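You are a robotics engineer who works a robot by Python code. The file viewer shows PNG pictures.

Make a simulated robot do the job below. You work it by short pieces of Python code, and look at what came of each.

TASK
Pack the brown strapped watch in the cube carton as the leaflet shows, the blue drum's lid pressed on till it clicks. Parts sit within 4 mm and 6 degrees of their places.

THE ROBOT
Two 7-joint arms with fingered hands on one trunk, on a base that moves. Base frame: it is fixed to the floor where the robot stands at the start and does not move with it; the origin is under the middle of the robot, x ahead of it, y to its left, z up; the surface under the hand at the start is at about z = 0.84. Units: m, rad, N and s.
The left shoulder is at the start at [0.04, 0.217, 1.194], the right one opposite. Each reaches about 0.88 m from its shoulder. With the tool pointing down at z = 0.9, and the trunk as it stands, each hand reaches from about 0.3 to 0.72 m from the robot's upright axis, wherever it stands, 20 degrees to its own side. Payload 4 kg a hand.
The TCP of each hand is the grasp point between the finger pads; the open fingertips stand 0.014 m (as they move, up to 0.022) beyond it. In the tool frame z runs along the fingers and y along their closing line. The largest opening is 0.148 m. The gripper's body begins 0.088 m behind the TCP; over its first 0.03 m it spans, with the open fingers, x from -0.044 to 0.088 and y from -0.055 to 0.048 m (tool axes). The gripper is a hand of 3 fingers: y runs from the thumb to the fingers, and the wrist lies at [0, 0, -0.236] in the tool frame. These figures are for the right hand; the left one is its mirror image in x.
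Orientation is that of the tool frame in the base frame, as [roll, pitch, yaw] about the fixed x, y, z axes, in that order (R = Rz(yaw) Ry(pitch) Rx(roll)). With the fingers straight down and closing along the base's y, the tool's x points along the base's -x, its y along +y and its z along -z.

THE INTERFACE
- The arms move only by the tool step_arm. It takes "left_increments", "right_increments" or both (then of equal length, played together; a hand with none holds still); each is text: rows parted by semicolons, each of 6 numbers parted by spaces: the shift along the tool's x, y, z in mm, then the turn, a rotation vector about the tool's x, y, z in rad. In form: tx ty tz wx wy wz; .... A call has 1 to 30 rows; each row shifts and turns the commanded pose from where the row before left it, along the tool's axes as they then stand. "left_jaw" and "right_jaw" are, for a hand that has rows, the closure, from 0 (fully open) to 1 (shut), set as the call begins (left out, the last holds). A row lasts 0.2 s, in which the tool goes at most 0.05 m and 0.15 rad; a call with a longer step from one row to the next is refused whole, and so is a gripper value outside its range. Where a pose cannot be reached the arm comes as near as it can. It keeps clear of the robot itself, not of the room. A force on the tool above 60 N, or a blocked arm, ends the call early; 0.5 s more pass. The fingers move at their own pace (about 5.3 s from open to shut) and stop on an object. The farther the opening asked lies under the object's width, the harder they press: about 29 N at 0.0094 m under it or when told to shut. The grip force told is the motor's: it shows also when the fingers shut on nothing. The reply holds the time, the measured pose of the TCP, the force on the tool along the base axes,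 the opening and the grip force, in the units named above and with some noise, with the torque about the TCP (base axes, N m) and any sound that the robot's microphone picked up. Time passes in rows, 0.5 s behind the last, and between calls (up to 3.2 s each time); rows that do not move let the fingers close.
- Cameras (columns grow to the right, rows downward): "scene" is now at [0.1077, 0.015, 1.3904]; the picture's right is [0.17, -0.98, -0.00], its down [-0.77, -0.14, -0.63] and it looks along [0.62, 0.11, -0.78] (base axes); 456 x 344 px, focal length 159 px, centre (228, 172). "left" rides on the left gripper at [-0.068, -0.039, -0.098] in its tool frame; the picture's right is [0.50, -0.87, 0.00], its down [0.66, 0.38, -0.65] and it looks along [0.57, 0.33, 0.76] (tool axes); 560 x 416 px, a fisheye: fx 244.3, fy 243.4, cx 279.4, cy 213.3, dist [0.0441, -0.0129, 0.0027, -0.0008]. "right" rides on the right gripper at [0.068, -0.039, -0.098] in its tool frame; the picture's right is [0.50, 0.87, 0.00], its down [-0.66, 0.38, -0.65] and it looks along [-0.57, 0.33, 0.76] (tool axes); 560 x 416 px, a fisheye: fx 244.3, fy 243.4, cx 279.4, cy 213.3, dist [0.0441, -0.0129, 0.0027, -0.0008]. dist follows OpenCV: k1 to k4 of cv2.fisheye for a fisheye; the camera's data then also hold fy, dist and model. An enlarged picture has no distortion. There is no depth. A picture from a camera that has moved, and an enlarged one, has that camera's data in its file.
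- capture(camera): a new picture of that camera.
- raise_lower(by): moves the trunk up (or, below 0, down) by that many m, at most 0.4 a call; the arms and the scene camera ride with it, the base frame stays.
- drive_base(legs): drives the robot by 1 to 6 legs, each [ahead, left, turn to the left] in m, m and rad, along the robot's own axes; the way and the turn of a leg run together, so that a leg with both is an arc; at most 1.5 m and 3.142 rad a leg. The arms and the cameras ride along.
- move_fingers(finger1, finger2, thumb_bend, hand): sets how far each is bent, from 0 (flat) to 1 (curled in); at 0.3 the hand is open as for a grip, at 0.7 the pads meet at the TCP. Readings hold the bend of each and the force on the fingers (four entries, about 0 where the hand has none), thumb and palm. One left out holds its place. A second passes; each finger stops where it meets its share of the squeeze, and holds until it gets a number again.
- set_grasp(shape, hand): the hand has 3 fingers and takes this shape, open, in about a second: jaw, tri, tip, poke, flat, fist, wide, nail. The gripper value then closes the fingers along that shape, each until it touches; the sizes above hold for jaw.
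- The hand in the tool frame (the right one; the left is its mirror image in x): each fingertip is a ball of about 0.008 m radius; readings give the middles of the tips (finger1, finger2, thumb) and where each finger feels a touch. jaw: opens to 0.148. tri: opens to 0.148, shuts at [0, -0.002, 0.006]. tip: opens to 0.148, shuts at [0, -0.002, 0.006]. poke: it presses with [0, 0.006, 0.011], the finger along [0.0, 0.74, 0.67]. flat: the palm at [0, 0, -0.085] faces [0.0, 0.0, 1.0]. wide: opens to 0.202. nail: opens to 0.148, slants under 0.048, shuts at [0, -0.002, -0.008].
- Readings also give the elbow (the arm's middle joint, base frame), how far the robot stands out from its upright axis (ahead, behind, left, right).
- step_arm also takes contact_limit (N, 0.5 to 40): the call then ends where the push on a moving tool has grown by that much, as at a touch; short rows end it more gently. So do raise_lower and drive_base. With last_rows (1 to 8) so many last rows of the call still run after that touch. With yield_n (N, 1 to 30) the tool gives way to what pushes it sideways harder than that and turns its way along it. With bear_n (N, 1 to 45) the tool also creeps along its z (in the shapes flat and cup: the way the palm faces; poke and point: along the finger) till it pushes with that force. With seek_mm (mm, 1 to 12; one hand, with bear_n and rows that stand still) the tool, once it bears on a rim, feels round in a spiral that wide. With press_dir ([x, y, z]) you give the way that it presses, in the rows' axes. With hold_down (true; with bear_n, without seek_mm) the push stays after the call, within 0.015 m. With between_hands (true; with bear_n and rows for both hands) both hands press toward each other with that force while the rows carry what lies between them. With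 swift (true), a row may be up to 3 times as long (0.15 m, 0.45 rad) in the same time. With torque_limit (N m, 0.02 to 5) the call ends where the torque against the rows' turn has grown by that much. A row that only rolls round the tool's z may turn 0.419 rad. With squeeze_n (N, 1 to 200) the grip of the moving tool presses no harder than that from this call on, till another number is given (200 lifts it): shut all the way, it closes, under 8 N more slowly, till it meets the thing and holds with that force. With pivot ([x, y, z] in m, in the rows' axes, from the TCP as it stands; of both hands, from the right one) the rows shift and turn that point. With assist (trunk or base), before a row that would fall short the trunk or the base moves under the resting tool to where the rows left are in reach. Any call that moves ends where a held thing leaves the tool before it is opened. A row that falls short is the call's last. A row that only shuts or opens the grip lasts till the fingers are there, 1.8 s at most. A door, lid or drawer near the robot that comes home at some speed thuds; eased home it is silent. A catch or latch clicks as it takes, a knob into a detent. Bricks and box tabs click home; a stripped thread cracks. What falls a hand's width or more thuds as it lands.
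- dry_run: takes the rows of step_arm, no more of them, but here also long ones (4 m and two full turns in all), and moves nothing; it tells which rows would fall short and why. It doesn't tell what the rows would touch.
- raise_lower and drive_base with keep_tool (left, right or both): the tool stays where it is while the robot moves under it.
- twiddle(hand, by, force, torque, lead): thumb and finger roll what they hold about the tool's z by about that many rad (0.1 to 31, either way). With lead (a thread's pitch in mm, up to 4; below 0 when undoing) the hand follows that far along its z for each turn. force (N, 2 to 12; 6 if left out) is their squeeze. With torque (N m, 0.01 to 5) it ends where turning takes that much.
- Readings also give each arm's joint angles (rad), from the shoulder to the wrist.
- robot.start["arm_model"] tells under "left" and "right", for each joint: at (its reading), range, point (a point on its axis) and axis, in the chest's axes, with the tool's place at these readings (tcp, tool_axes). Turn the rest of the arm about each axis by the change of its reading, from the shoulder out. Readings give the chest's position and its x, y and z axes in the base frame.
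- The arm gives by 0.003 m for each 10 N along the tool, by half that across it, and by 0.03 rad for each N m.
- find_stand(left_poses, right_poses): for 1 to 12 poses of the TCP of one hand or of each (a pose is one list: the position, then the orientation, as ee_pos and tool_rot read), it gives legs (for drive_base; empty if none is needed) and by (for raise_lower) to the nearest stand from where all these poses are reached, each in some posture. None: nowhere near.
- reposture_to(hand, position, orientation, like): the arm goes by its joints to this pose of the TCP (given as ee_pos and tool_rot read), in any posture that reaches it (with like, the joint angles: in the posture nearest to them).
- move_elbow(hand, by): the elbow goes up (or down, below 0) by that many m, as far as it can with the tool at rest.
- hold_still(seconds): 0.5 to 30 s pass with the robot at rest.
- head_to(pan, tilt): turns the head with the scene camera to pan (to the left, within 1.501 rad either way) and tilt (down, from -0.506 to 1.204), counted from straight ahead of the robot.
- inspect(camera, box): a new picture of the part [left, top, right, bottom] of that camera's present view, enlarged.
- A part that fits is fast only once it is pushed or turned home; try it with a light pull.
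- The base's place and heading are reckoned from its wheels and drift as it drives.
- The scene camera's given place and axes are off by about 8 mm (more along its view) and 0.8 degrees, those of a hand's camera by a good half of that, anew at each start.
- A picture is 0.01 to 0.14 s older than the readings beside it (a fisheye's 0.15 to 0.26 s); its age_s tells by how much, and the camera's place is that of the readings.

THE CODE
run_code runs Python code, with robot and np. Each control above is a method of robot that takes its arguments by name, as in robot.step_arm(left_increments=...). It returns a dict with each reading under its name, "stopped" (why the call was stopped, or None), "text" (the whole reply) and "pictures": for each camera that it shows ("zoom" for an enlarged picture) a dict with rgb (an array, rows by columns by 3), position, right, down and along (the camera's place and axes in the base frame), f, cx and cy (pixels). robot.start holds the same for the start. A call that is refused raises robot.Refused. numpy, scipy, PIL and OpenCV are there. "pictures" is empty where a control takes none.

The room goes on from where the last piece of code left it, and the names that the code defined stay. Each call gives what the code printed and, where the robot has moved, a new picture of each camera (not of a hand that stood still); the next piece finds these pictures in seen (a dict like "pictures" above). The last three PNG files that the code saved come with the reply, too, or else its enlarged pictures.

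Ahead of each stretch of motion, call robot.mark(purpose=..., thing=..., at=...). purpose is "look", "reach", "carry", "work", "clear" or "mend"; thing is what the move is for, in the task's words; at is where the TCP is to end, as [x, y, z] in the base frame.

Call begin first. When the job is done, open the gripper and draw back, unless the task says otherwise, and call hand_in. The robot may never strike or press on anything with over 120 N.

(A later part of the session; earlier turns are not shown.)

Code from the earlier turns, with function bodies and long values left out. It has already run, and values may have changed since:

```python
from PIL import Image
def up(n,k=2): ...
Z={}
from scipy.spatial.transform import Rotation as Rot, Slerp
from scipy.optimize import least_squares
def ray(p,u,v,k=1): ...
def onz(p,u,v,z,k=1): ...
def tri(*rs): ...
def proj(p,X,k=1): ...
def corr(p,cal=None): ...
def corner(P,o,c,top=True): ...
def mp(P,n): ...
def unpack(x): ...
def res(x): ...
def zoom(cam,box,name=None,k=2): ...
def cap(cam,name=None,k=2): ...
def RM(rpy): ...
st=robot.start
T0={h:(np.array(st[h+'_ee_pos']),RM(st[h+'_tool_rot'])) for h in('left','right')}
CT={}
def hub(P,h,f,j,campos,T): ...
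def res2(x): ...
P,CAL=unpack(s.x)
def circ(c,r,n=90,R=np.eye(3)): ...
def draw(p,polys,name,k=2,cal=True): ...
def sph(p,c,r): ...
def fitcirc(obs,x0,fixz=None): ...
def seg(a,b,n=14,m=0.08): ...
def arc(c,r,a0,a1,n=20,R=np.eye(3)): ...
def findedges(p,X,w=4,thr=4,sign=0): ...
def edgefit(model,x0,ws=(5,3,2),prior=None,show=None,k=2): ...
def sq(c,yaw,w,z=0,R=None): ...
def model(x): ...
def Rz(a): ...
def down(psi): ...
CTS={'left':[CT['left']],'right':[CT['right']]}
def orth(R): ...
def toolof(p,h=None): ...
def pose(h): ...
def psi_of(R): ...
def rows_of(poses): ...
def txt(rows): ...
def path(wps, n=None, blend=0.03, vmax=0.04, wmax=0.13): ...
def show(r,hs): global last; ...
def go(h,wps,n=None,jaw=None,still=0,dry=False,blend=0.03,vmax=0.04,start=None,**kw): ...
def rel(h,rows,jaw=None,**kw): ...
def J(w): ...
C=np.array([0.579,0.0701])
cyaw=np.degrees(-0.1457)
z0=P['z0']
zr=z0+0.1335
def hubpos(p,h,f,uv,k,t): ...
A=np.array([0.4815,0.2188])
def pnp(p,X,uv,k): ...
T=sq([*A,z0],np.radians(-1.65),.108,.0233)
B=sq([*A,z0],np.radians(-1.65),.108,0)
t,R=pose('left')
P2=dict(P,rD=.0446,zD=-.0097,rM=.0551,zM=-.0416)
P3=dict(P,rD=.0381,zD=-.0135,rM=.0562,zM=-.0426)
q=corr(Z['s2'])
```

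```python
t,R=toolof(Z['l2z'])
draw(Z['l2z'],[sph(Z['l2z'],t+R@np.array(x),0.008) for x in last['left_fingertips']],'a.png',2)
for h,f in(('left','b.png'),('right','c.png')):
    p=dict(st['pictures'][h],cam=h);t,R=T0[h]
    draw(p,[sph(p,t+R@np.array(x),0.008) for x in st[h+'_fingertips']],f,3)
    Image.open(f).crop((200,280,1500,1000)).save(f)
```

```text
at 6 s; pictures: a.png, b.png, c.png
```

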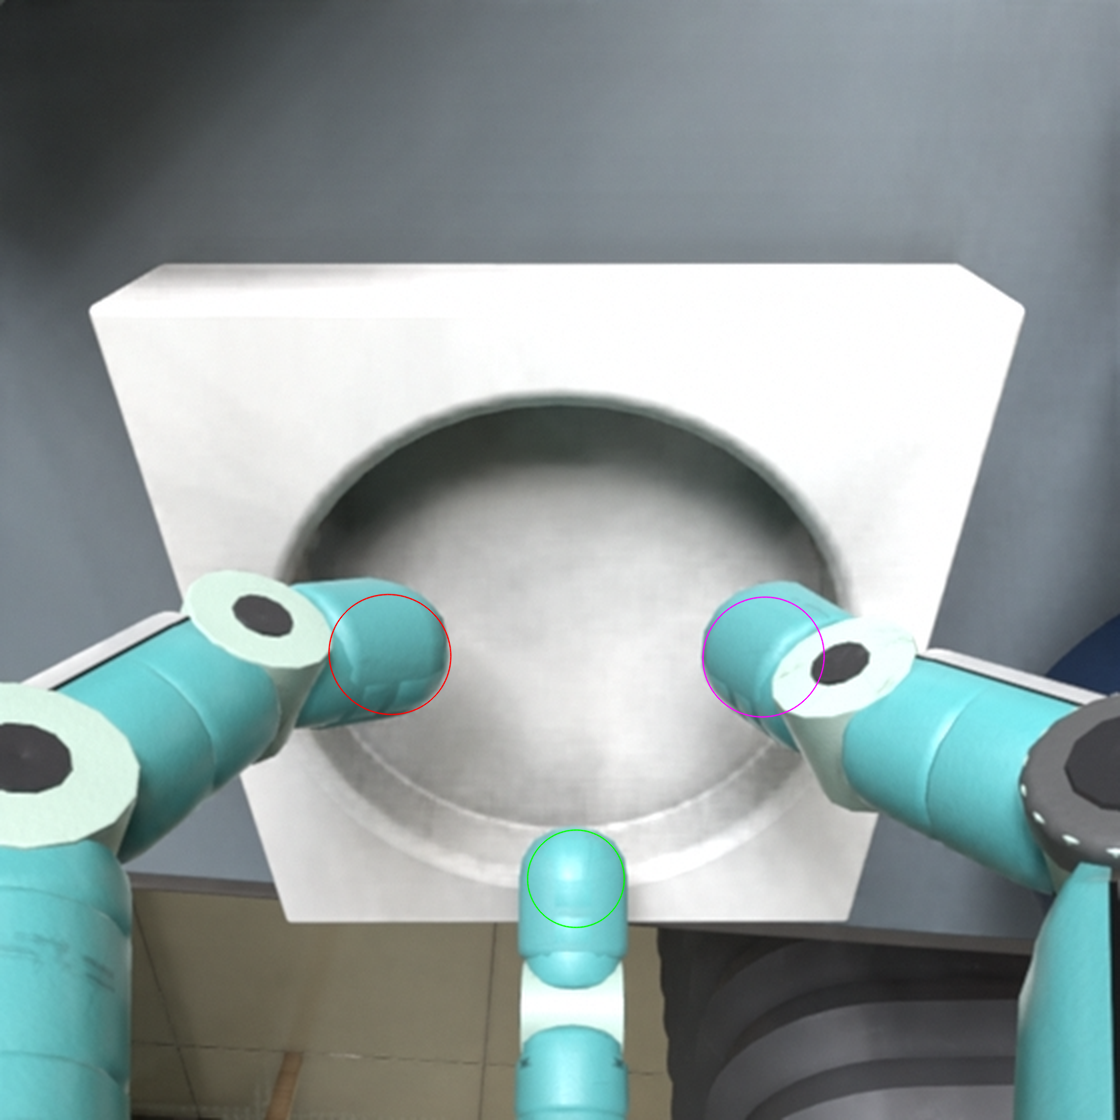

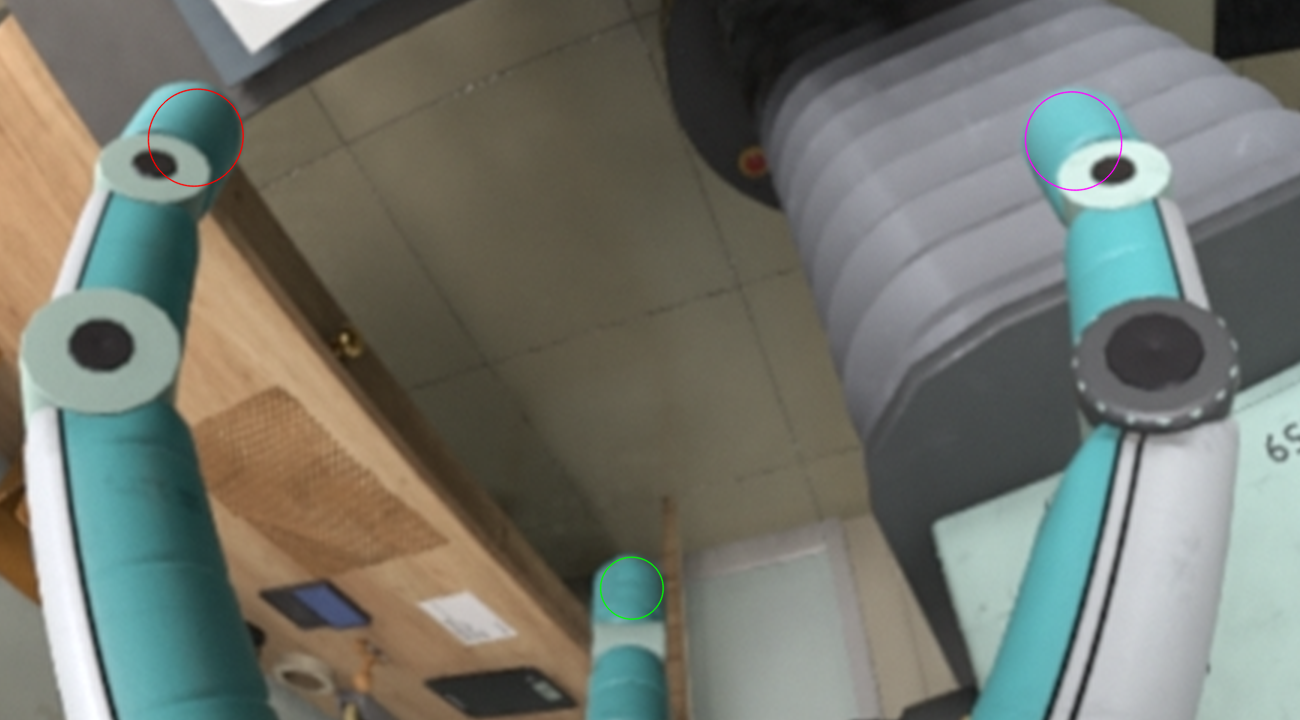

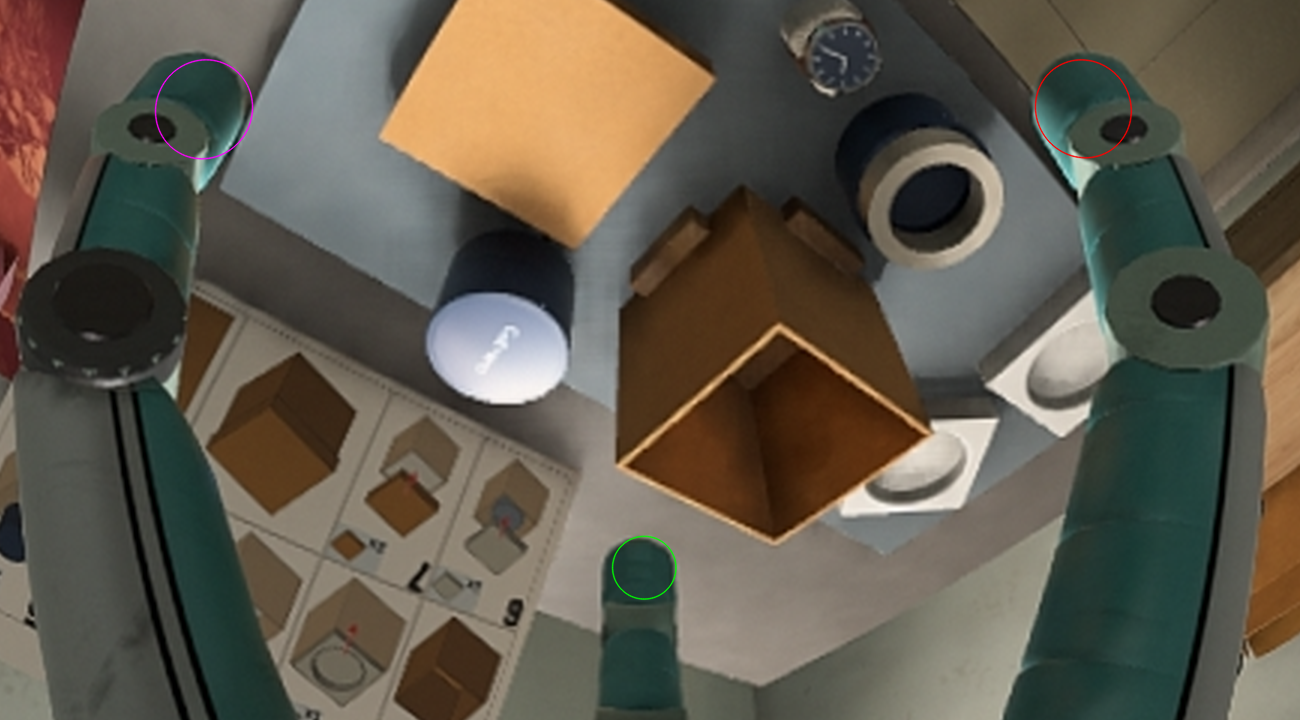

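```python
t,R=pose('left')
r=go('left',[(t+[0.0005,0.0018,-0.0065],down(28.3))],n=2)
r=show(robot.set_grasp(shape='flat',hand='left'),['left'])
print(pose('left'))
Z['l3z']=zoom('left',[130,70,420,290],'a.png',2)
Z['s3']=zoom('scene',[160,140,230,195],'b.png',2.5)
```

```text
t 7.2 stopped: None ["left joints allow a turn about the tool's z of: [2.618, -4.014]"]
left [0.4799, 0.2175, 0.8863] psi 28.7 F [-0.6, 0.8, -0.1] M [-0.04, 0.01, -0.02] w 0.0414 g 0.1 bend [0.59, 0.59, 0.59] ff [0.1, 0.0, 0.1, 0.1, 0.0, 0.0]
  tips [[-0.0248, 0.0145, 0.0059], [0.0251, 0.0146, 0.0056], [0.0003, -0.0288, 0.006]] q [1.4, 0.764, -1.55, 1.848, -2.299, 1.834, -0.564] {"left joints allow a turn about the tool's z of": [2.618, -4.014]}
t 8.1 stopped: None []
left [0.4808, 0.217, 0.8897] psi 28.5 F [-1.7, 0.7, 7.3] M [0.04, 0.21, -0.05] w 0.0001 g 0.0 bend [0.59, 0.59, 0.79] ff [0.9, 6.6, 0.1, 0.0, 0.0, 0.1]
  tips [[-0.0152, 0.0128, 0.0156], [0.0186, 0.0116, 0.0148], [0.0, 0.0318, -0.0086]] q [1.405, 0.763, -1.548, 1.845, -2.295, 1.84, -0.569] {'left_touch': [[-0.0207, 0.0112, 0.0237], [0.0225, 0.0121, 0.0244], None]}
(array([0.4811, 0.2202, 0.8899]), array([[-0.878 , -0.4787, -0.0015],
       [-0.4787,  0.878 ,  0.0035],
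       [-0.0004,  0.0038, -1.    ]]))
at 8 s; pictures: scene, left, a.png, b.png
```

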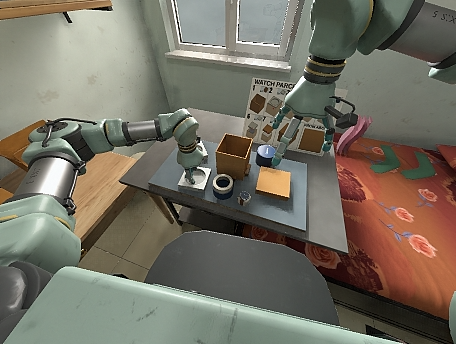

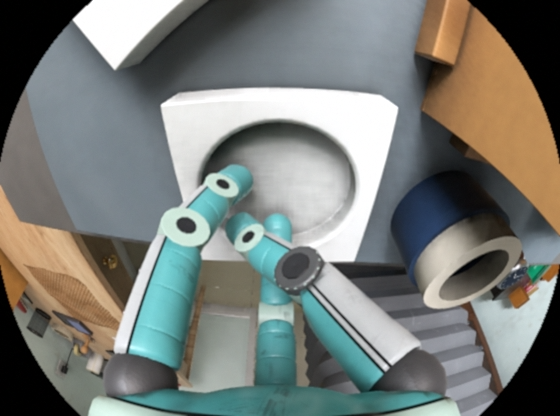

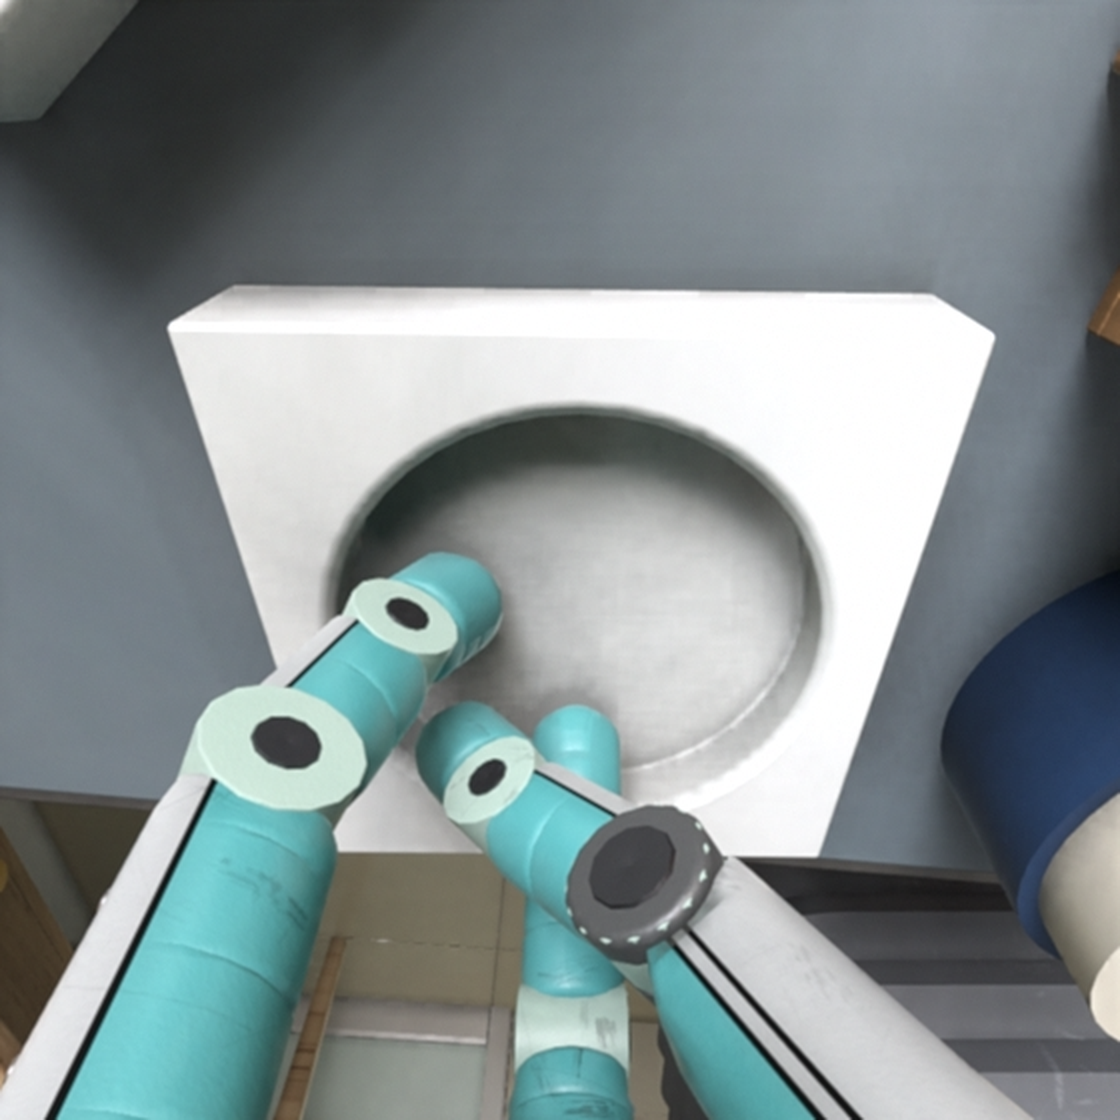

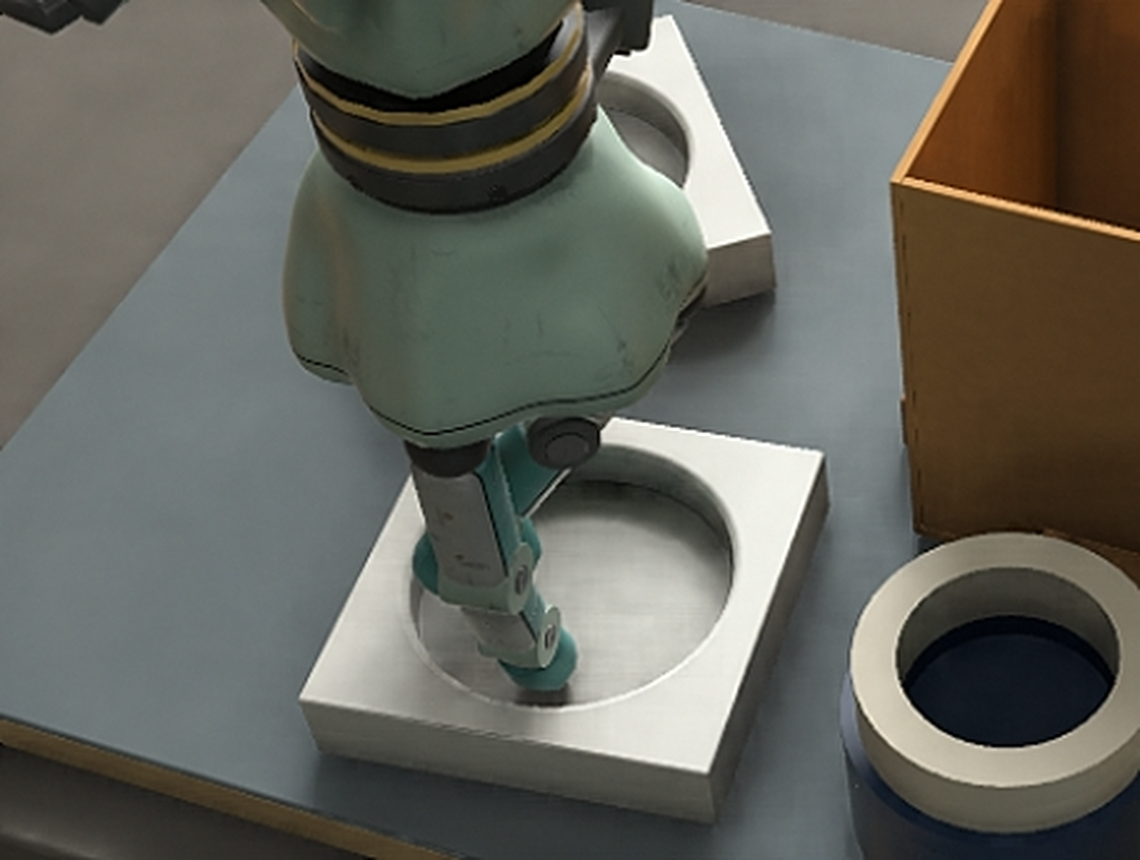

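```python
def Bd(r): return float(0.7-(r-0.008)/0.074*0.4)
def fing(h,r1=None,r2=None,rt=None):
    a={k:Bd(v) for k,v in(('finger1',r1),('finger2',r2),('thumb_bend',rt)) if v is not None}
    r=show(robot.move_fingers(hand=h,**a),[h]);print('  radii',np.hypot(*np.array(r[h+'_fingertips'])[:,:2].T));return r
robot.mark(purpose='reach',thing='bottom foam insert',at=[0.490,0.212,0.879])
r=fing('left',.029,.029,.015)
print(pose('left'))
Z['l4z']=zoom('left',[130,70,420,290],'a.png',2)
```

```text
t 9.5 stopped: None []
left [0.4803, 0.2187, 0.8868] psi 28.6 F [0.3, -0.3, -0.7] M [-0.02, 0.02, -0.02] w 0.0247 g 0.0 bend [0.54, 0.53, 0.31] ff [0.0, 0.0, 0.0, 0.0, 0.0, 0.1]
  tips [[-0.0301, 0.0185, 0.0116], [0.0312, 0.0193, 0.0112], [0.0005, -0.0067, 0.0099]] q [1.4, 0.764, -1.55, 1.847, -2.299, 1.834, -0.564] {'left_mean force': [-0.28, -0.06, 4.03]}
  radii [0.0353 0.0367 0.0067]
(array([0.4808, 0.2208, 0.8866]), array([[-0.8778, -0.479 , -0.0017],
       [-0.479 ,  0.8778,  0.0053],
       [-0.001 ,  0.0055, -1.    ]]))
at 10 s; pictures: scene, left, a.png
```

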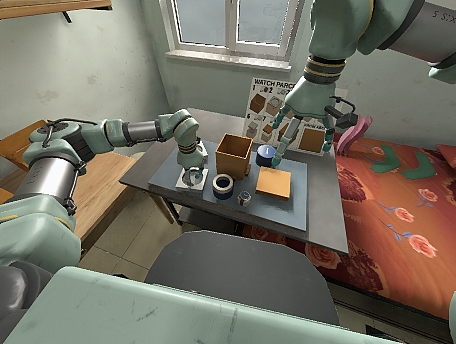

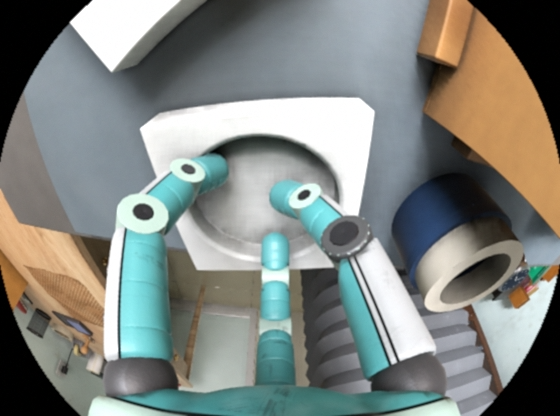

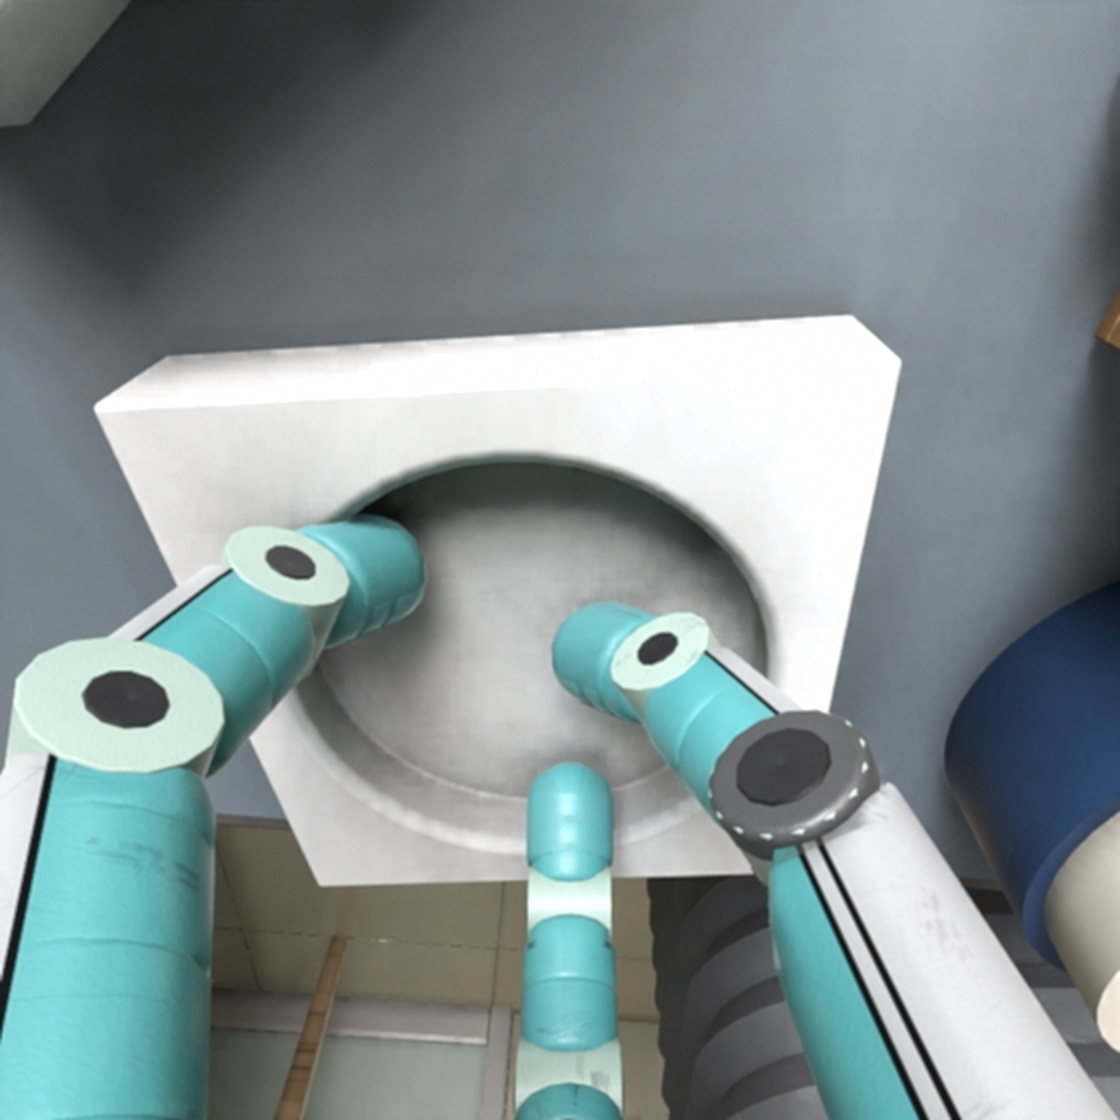

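```python
def intool(p,h=None):
    # same picture, camera placed in the tool frame
    h=h or p['cam'];q=dict(p);q['position']=CT[h][0];q['right'],q['down'],q['along']=orth(CT[h][1]).T;return q
def objpose(p,Xm,uv,k,t0,R0):
    q=corr(intool(p));Xm=np.array(Xm)
    s=least_squares(lambda x:(proj(q,Xm@(Rot.from_rotvec(x[3:]).as_matrix()@R0).T+x[:3],k)-np.array(uv)).ravel(),np.r_[t0,0,0,0])
    R=Rot.from_rotvec(s.x[3:]).as_matrix()@R0
    print('in tool',s.x[:3],'psi rel %.2f'%psi_of(R.T),'up',R[:,2],'res',np.round(s.fun,1));return s.x[:3],R
FT=sq([0,0,0],0,.108,0);FB=sq([0,0,0],0,.108,-.0235)
objpose(Z['l3z'],[*FT[:3],FB[0],FB[1]],[(167,327),(995,336),(820,857),(234,285),(932,293)],2,[0,0,.01],down(30).T)
objpose(Z['l4z'],[*FT[:4],FB[0],FB[1]],[(94,409),(902,362),(790,876),(320,886),(168,355),(851,314)],2,[0,0,.01],down(30).T)
for n,o in(('l3z',[(406,612),(487,776),(286,742),(632,868)]),('l4z',[(290,562),(657,647),(125,698),(783,765)])):
    print(n,'D',hubpos(Z[n],'left','1',o[0],2,.0083),hubpos(Z[n],'left','t',o[1],2,.0083),'M',hubpos(Z[n],'left','1',o[2],2,.0089),hubpos(Z[n],'left','t',o[3],2,.0096))
Z['l5z']=zoom('left',[130,70,420,290],'a.png',2)
print(robot.dry_run(left_increments='0 0 0 0 0 0')['text'])
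```

```text
in tool [-0.0005 -0.0008  0.0101] psi rel 30.00 up [-0.001   0.0156 -0.9999] res [-0.1 -0.5  0.1 -1.  -1.7 -0.3 -0.   1.7  1.1  0.5]
in tool [0.0002 0.0099 0.0071] psi rel 26.47 up [-0.0002  0.0092 -1.    ] res [-1.4 -2.2 -1.4  0.2  3.7 -2.3 -0.8 -0.6  0.   1.6  1.3  2.8]
l3z D [ 0.0318 -0.0086] [-0.0098 -0.0199] M [ 0.0392 -0.0396] [ 0.0132 -0.0459]
l4z D [ 0.0479 -0.0092] [ 0.0187 -0.0074] M [ 0.054  -0.0415] [ 0.0316 -0.0393]
every row is in reach
left fingertips at the last pose, as now bent (base frame): [[0.494, 0.243, 0.876], [0.443, 0.22, 0.877], [0.487, 0.207, 0.875]]
at 10 s; pictures: scene, a.png
```

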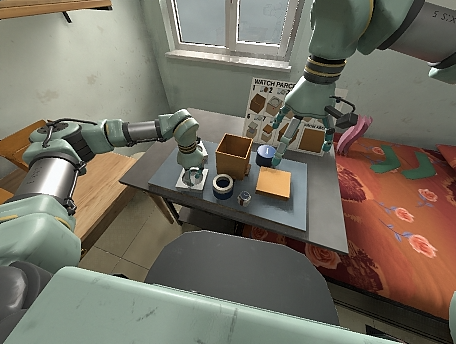

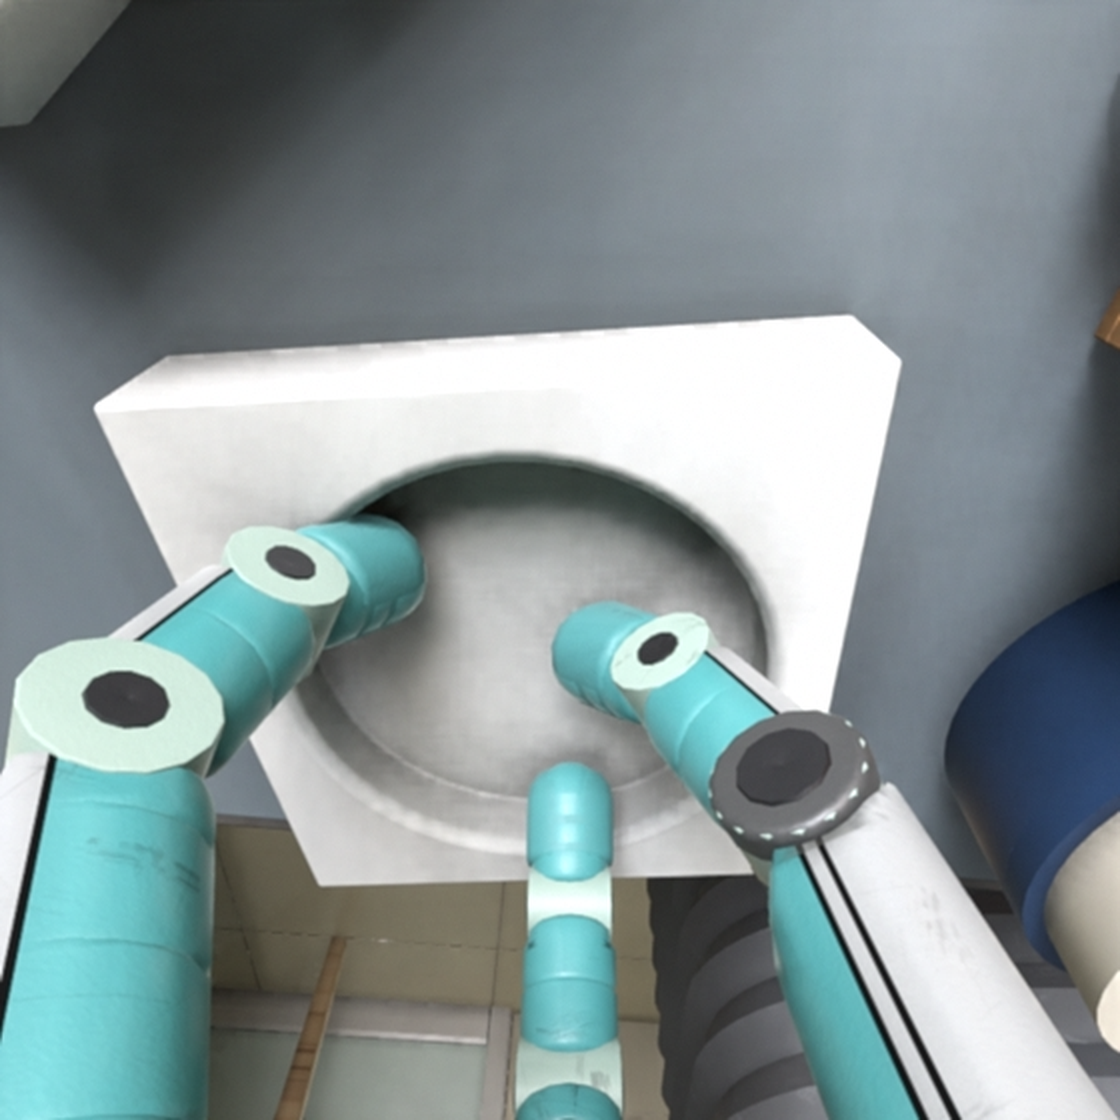

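```python
def bend(h,b1=None,b2=None,bt=None):
    a={k:float(v) for k,v in(('finger1',b1),('finger2',b2),('thumb_bend',bt)) if v is not None}
    r=show(robot.move_fingers(hand=h,**a),[h]);print('  radii',np.hypot(*np.array(r[h+'_fingertips'])[:,:2].T));return r
r=bend('left',.602,.602,.61)
t,R=pose('left');c=t+R@np.array([0.0002,0.0099,0])
R2=down(psi_of(R)+18.5);t2=c-R2@np.array([0.0004,0.0099,0])+[0,0,0.0005]
robot.mark(purpose='reach',thing='bottom foam insert',at=list(t2))
r=go('left',[(t2,R2)],n=4)
Z['l6z']=zoom('left',[110,50,450,310],'a.png',2)
```

```text
t 10.8 stopped: None []
left [0.4802, 0.2188, 0.8866] psi 28.6 F [-1.4, -0.3, -1.1] M [-0.01, 0.0, -0.04] w 0.0302 g 0.1 bend [0.6, 0.6, 0.61] ff [0.0, 0.0, 0.0, 0.1, 0.0, 0.0]
  tips [[-0.0232, 0.0134, 0.0054], [0.0222, 0.0129, 0.0044], [-0.0002, -0.0263, 0.0069]] q [1.4, 0.764, -1.55, 1.848, -2.299, 1.833, -0.564] {'left_mean force': [0.3, 0.07, 0.39]}
  radii [0.0268 0.0257 0.0263]
t 12.0 stopped: None ["left joints allow a turn about the tool's z of: [2.967, -3.665]"]
left [0.4839, 0.2197, 0.8862] psi 47.0 F [0.0, 0.5, -0.2] M [-0.02, 0.01, 0.01] w 0.0297 g 0.1 bend [0.6, 0.6, 0.61] ff [0.1, 0.1, 0.0, 0.0, 0.0, 0.0]
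  tips [[-0.0232, 0.0134, 0.0054], [0.0222, 0.0129, 0.0044], [0.0004, -0.0248, 0.0062]] q [1.349, 0.763, -1.475, 1.831, -2.346, 1.894, -0.295] {"left joints allow a turn about the tool's z of": [2.967, -3.665]}
at 12 s; pictures: scene, left, a.png
```

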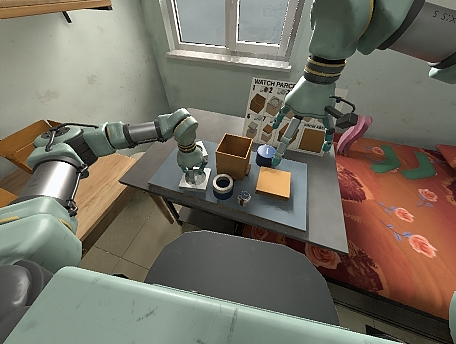

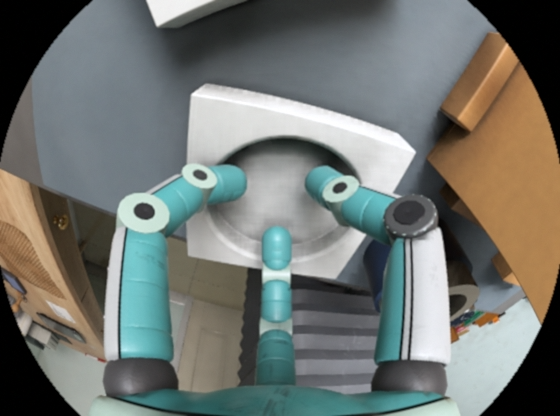

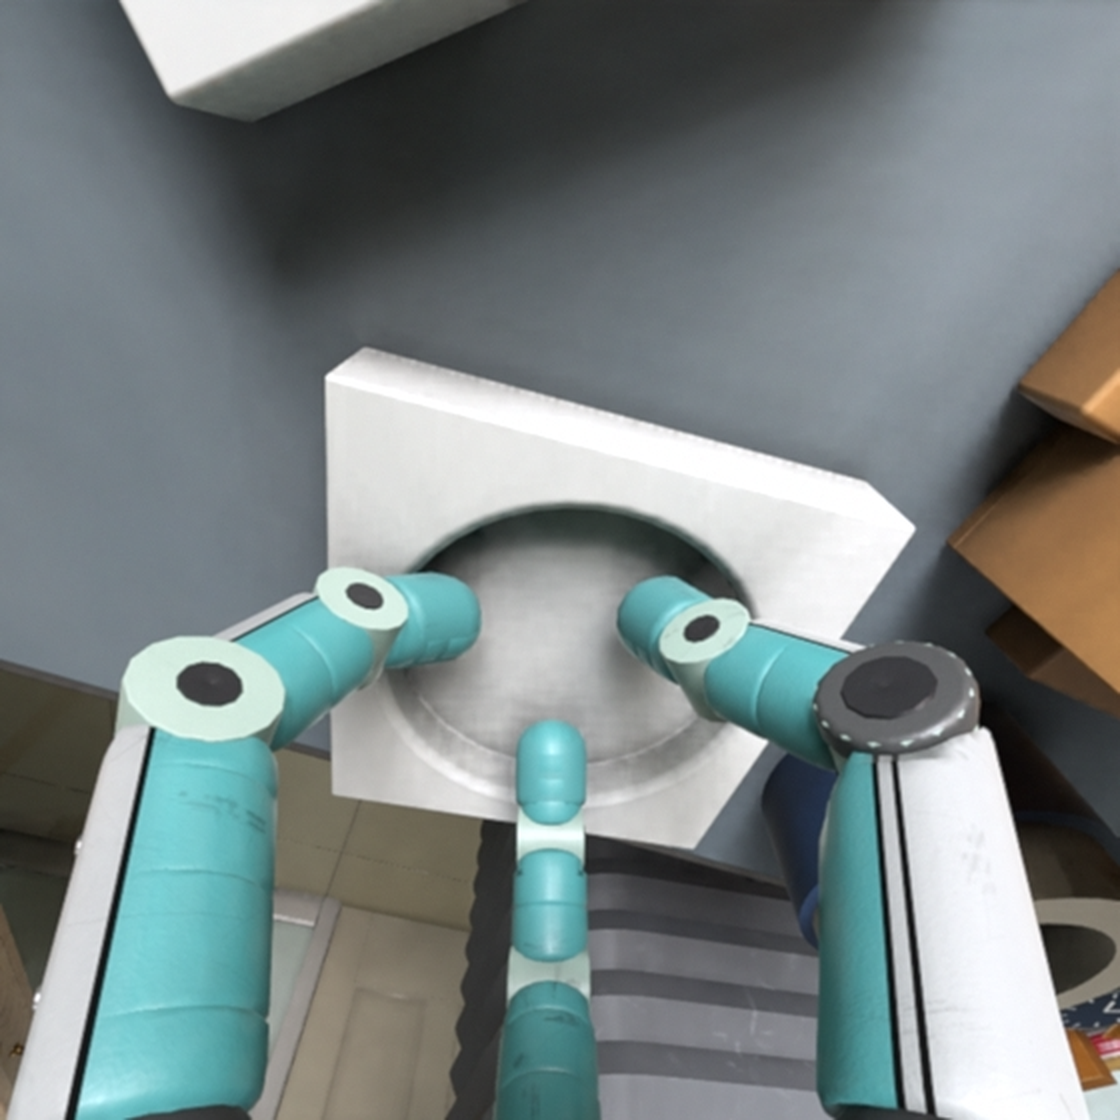

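```python
o,Ro=objpose(Z['l6z'],[*FT[:4],FB[0],FB[1]],[(324,377),(917,528),(694,848),(332,794),(363,347),(865,482)],2,[0,0,.01],down(45).T)
r=bend('left',bt=.66)
t,R=pose('left');c=t+R@o
R2=down(psi_of(R)+45-psi_of(Ro.T));t2=c-R2@np.array([0,0.0135,0.0008])
print(t,t2)
r=go('left',[(t2,R2)],n=3,contact_limit=3)
r=bend('left',.54,.54,.64)
Z['l7z']=zoom('left',[110,50,450,310],'a.png',2)
```

```text
in tool [ 0.0069 -0.0002  0.0069] psi rel 43.44 up [ 0.0107  0.0052 -0.9999] res [ 0.2 -0.5 -0.7  0.5 -0.5  0.1  0.8  0.5 -0.4  0.1  0.7 -0.5]
t 12.9 stopped: None []
left [0.4837, 0.2198, 0.8863] psi 47.0 F [-0.5, 0.4, 0.2] M [-0.06, -0.01, -0.05] w 0.0215 g 0.1 bend [0.6, 0.6, 0.66] ff [0.0, 0.0, 0.0, 0.1, 0.1, 0.0]
  tips [[-0.0232, 0.0134, 0.0054], [0.0222, 0.0129, 0.0044], [-0.0001, -0.0151, 0.0056]] q [1.351, 0.763, -1.475, 1.831, -2.346, 1.894, -0.295] {'left_mean force': [-0.07, -0.17, -0.09]}
  radii [0.0268 0.0257 0.0151]
[0.4829 0.2225 0.8865] [0.4885 0.2084 0.8804]
t 14.2 stopped: None ["left joints allow a turn about the tool's z of: [2.967, -3.665]"]
left [0.4894, 0.206, 0.8816] psi 48.7 F [0.0, 1.0, 0.9] M [0.03, 0.04, 0.01] w 0.0212 g 0.2 bend [0.6, 0.6, 0.66] ff [0.5, 0.0, 0.1, 0.0, 0.0, 0.0]
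  tips [[-0.0232, 0.0134, 0.0054], [0.0222, 0.0129, 0.0044], [-0.0001, -0.0151, 0.0056]] q [1.339, 0.723, -1.473, 1.808, -2.361, 1.89, -0.248] {'left_touch': [[-0.0231, 0.0105, 0.0148], None, None], "left joints allow a turn about the tool's z of": [2.967, -3.665]}
t 15.5 stopped: None []
left [0.4881, 0.2066, 0.8853] psi 48.8 F [0.2, 0.9, 7.9] M [0.13, 0.16, 0.0] w 0.0349 g 5.7 bend [0.54, 0.53, 0.63] ff [5.2, 6.1, 0.0, 0.0, 0.1, 0.0]
  tips [[-0.032, 0.0184, 0.0078], [0.0339, 0.0195, 0.0064], [0.0009, -0.0191, 0.006]] q [1.347, 0.721, -1.473, 1.805, -2.358, 1.899, -0.253] {'left_mean force': [0.9, -0.23, 4.31], 'left_touch': [[-0.0414, 0.022, 0.0073], [0.0423, 0.0225, 0.0078], None]}
  radii [0.0369 0.0391 0.0191]
at 16 s; pictures: scene, left, a.png
```

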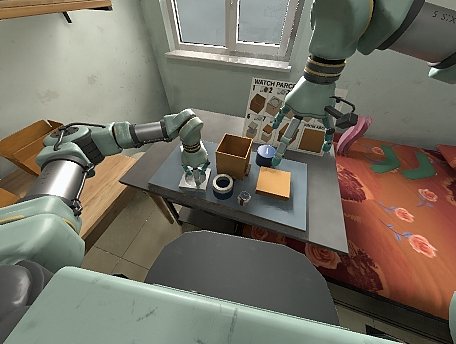

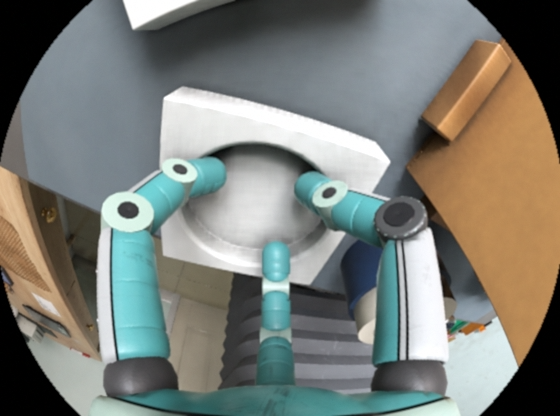

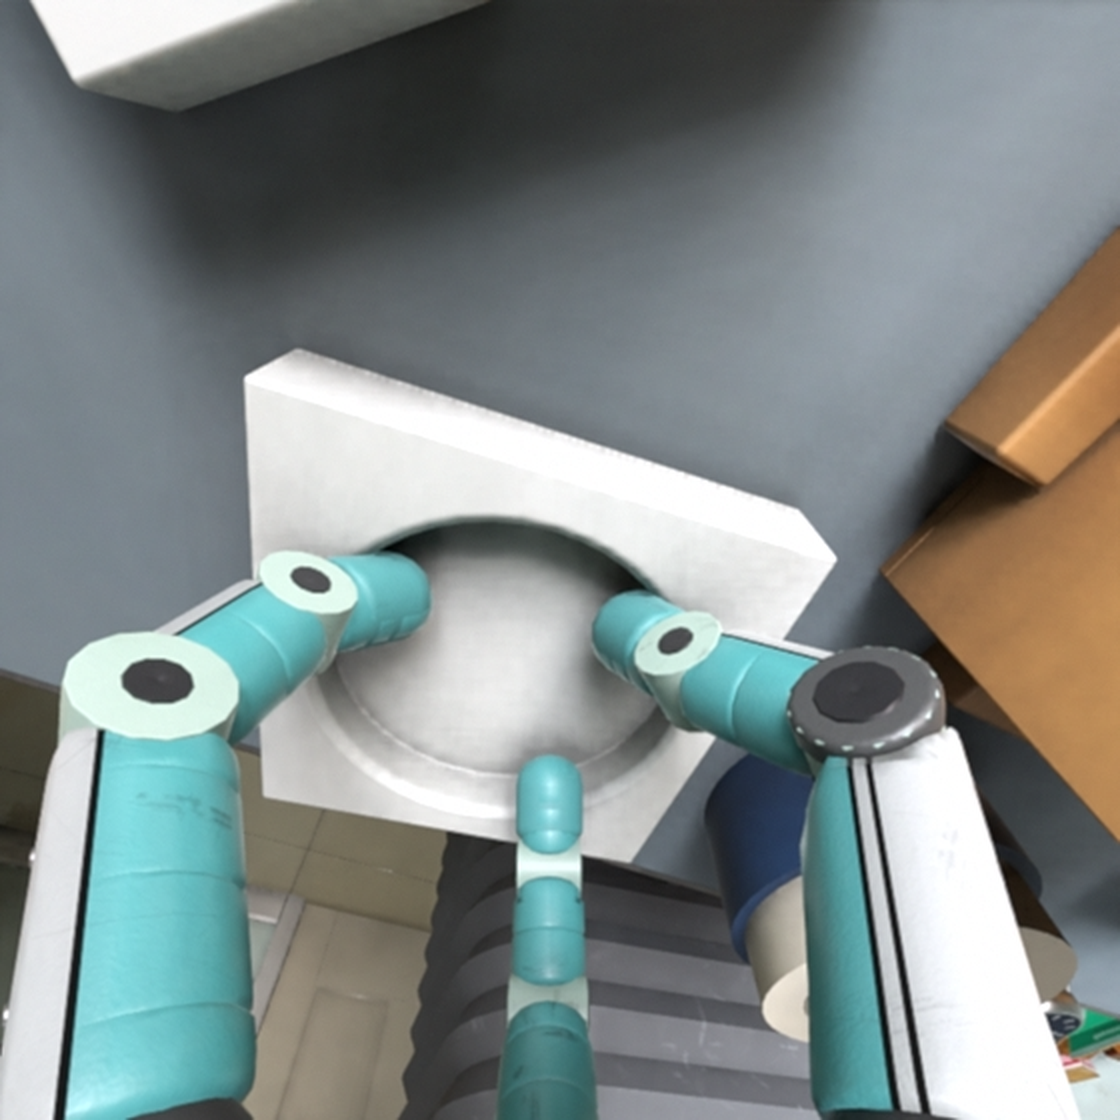

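```python
o,Ro=objpose(Z['l7z'],[*FT[:4],FB[0],FB[1]],[(244,378),(837,559),(631,863),(264,797),(296,348),(799,508)],2,[0,0,.01],down(45).T)
r=bend('left',bt=.622)
t,R=pose('left')
robot.mark(purpose='carry',thing='bottom foam insert',at=[*C,1.03])
r=rel('left',[[0,0,-2],[0,0,-4],[0,0,-4]])
Z['l8z']=zoom('left',[110,50,450,310],'a.png',2)
```

```text
in tool [0.0007 0.0144 0.0049] psi rel 46.47 up [ 0.0027  0.0016 -1.    ] res [-0.4 -0.7  0.6 -0.5 -0.2 -0.6  0.3  0.   0.1  0.8 -0.3  1. ]
t 16.9 stopped: None []
left [0.4898, 0.2064, 0.883] psi 48.7 F [0.0, 1.8, 6.2] M [0.07, 0.03, -0.05] w 0.032 g 4.2 bend [0.57, 0.54, 0.62] ff [3.4, 2.7, 0.0, 0.0, 2.3, 0.0]
  tips [[-0.0269, 0.0172, 0.0071], [0.0314, 0.0189, 0.0042], [0.0003, -0.0217, 0.0052]] q [1.342, 0.723, -1.473, 1.805, -2.36, 1.892, -0.253] {'left_mean force': [-1.07, 0.42, 5.48], 'left_touch': [[-0.0286, 0.0139, 0.0165], [0.0425, 0.0227, 0.0038], [-0.0012, -0.0313, 0.0043]]}
  radii [0.0319 0.0366 0.0217]
t 18.1 stopped: stopped in row 3 (left hand): the held thing left the tool; the commanded pose is now the measured one ["left joints allow a turn about the tool's z of: [2.967, -3.665]", 'stopped in row 3 (left hand): the held thing left the tool; the commanded pose is now the measured one']
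left [0.4881, 0.2062, 0.8919] psi 48.7 F [0.2, -0.2, 0.7] M [0.01, 0.02, -0.01] w 0.0393 g 0.0 bend [0.53, 0.54, 0.63] ff [0.0, 0.0, 0.0, 0.1, 0.0, 0.0]
  tips [[-0.034, 0.019, 0.0058], [0.0319, 0.0187, 0.0066], [0.0003, -0.0235, 0.0064]] q [1.36, 0.726, -1.471, 1.817, -2.353, 1.908, -0.253] {"left joints allow a turn about the tool's z of": [2.967, -3.665]}
at 18 s; pictures: scene, left, a.png
```

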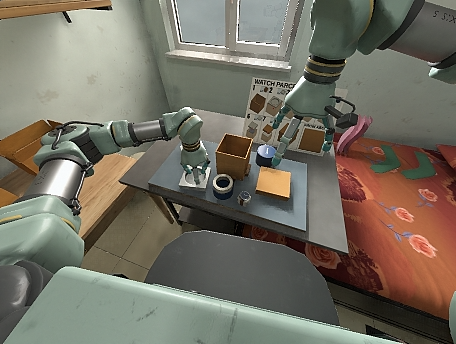

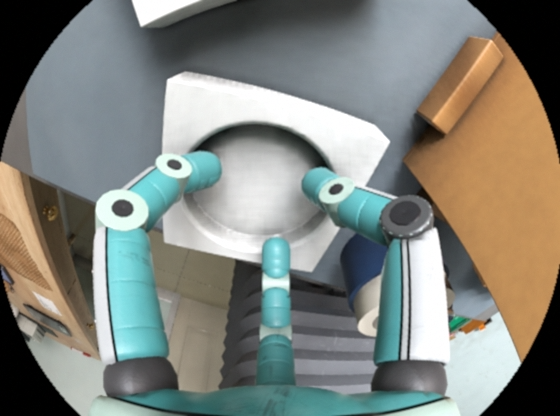

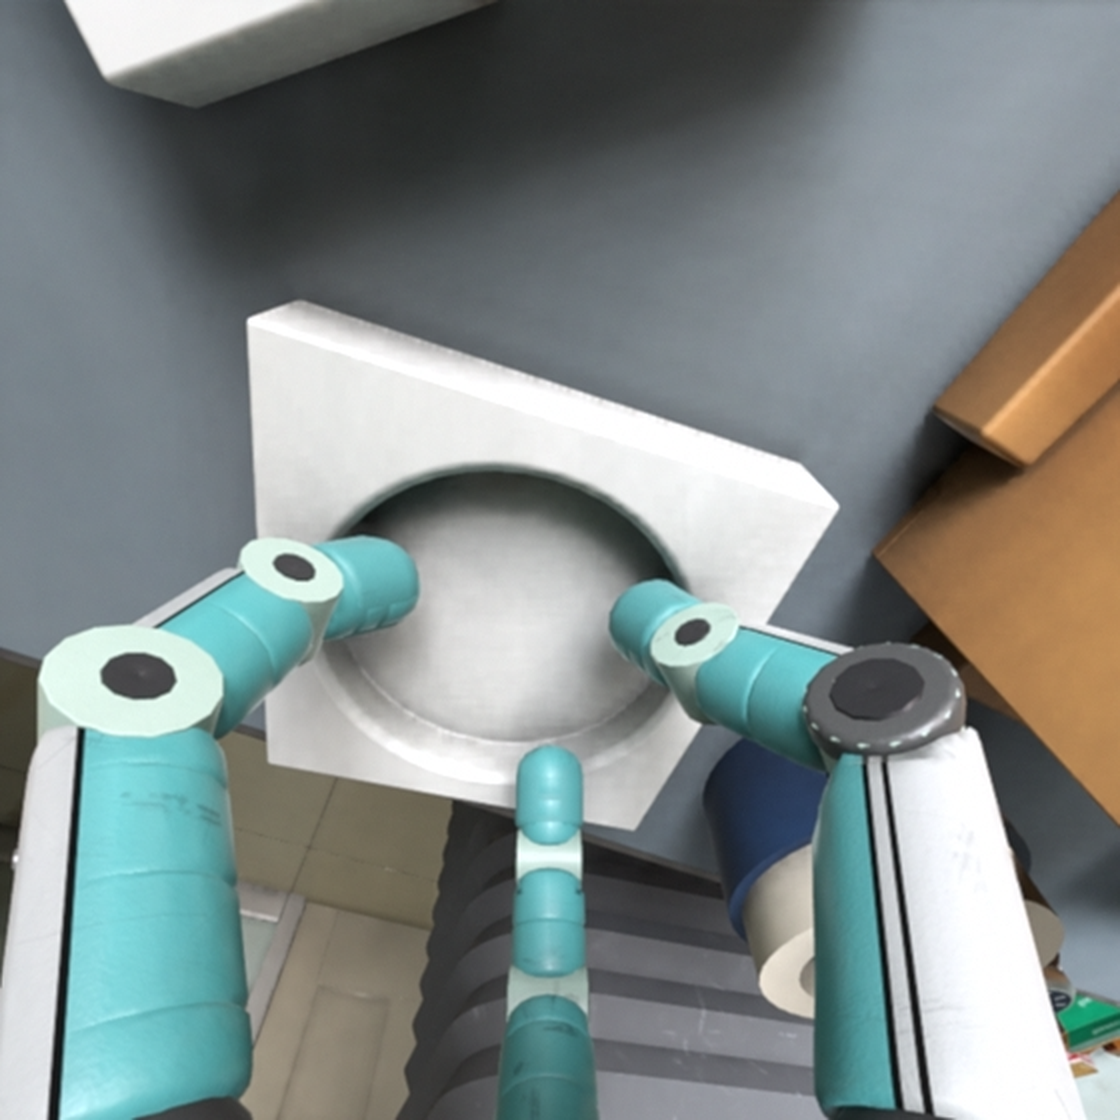

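```python
o,Ro=objpose(Z['l8z'],[*FT[:4],FB[0],FB[1]],[(247,319),(840,506),(636,830),(269,762),(299,299),(801,462)],2,[0,0,.01],down(45).T)
t,R=pose('left');cA=t+R@o;yawA=psi_of(R)-psi_of(Ro.T);print(cA,yawA)
R2=down(yawA+90);tg=cA-R2@np.array([0,0.0358,0])
robot.mark(purpose='mend',thing='bottom foam insert',at=list(tg))
r=go('left',[(t+[0,0,.014],R),(tg+[0,0,.028],R2)],n=9,blend=0.012,squeeze_n=12)
r=bend('left',Bd(.079),Bd(.079),Bd(.034))
Z['l9z']=zoom('left',[110,50,450,310],'a.png',2)
```

```text
in tool [-0.0053  0.0101  0.0115] psi rel 46.00 up [ 0.0032  0.0026 -1.    ] res [-0.1 -0.6  0.4 -0.8 -0.9 -0.4  0.6  0.2 -0.3  0.6  0.1  1.1]
[0.4841 0.2194 0.8807] 2.6695414325820224
t 20.6 stopped: None ["left joints allow a turn about the tool's z of: [3.491, -2.967]"]
left [0.5201, 0.2187, 0.907] psi 92.7 F [-0.2, 0.8, 0.3] M [0.04, -0.02, -0.03] w 0.0383 g 0.0 bend [0.53, 0.54, 0.63] ff [0.0, 0.0, 0.0, 0.0, 0.1, 0.0]
  tips [[-0.0332, 0.0194, 0.0065], [0.0319, 0.0187, 0.0066], [0.0003, -0.0235, 0.0064]] q [1.332, 0.698, -1.354, 1.684, -2.419, 2.021, 0.333] {"left joints allow a turn about the tool's z of": [3.491, -2.967]}
t 21.9 stopped: None []
left [0.5198, 0.2188, 0.907] psi 92.5 F [-0.2, 0.0, 0.5] M [0.01, -0.01, -0.01] w 0.0736 g 0.0 bend [0.39, 0.39, 0.55] ff [0.0, 0.0, 0.1, 0.1, 0.0, 0.0]
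  tips [[-0.0565, 0.0323, 0.0069], [0.0566, 0.0311, 0.007], [0.0, -0.0361, 0.0061]] q [1.333, 0.698, -1.356, 1.684, -2.419, 2.021, 0.333] {'left_mean force': [0.24, 0.02, -0.22]}
  radii [0.0651 0.0646 0.0361]
at 22 s; pictures: scene, left, a.png
```

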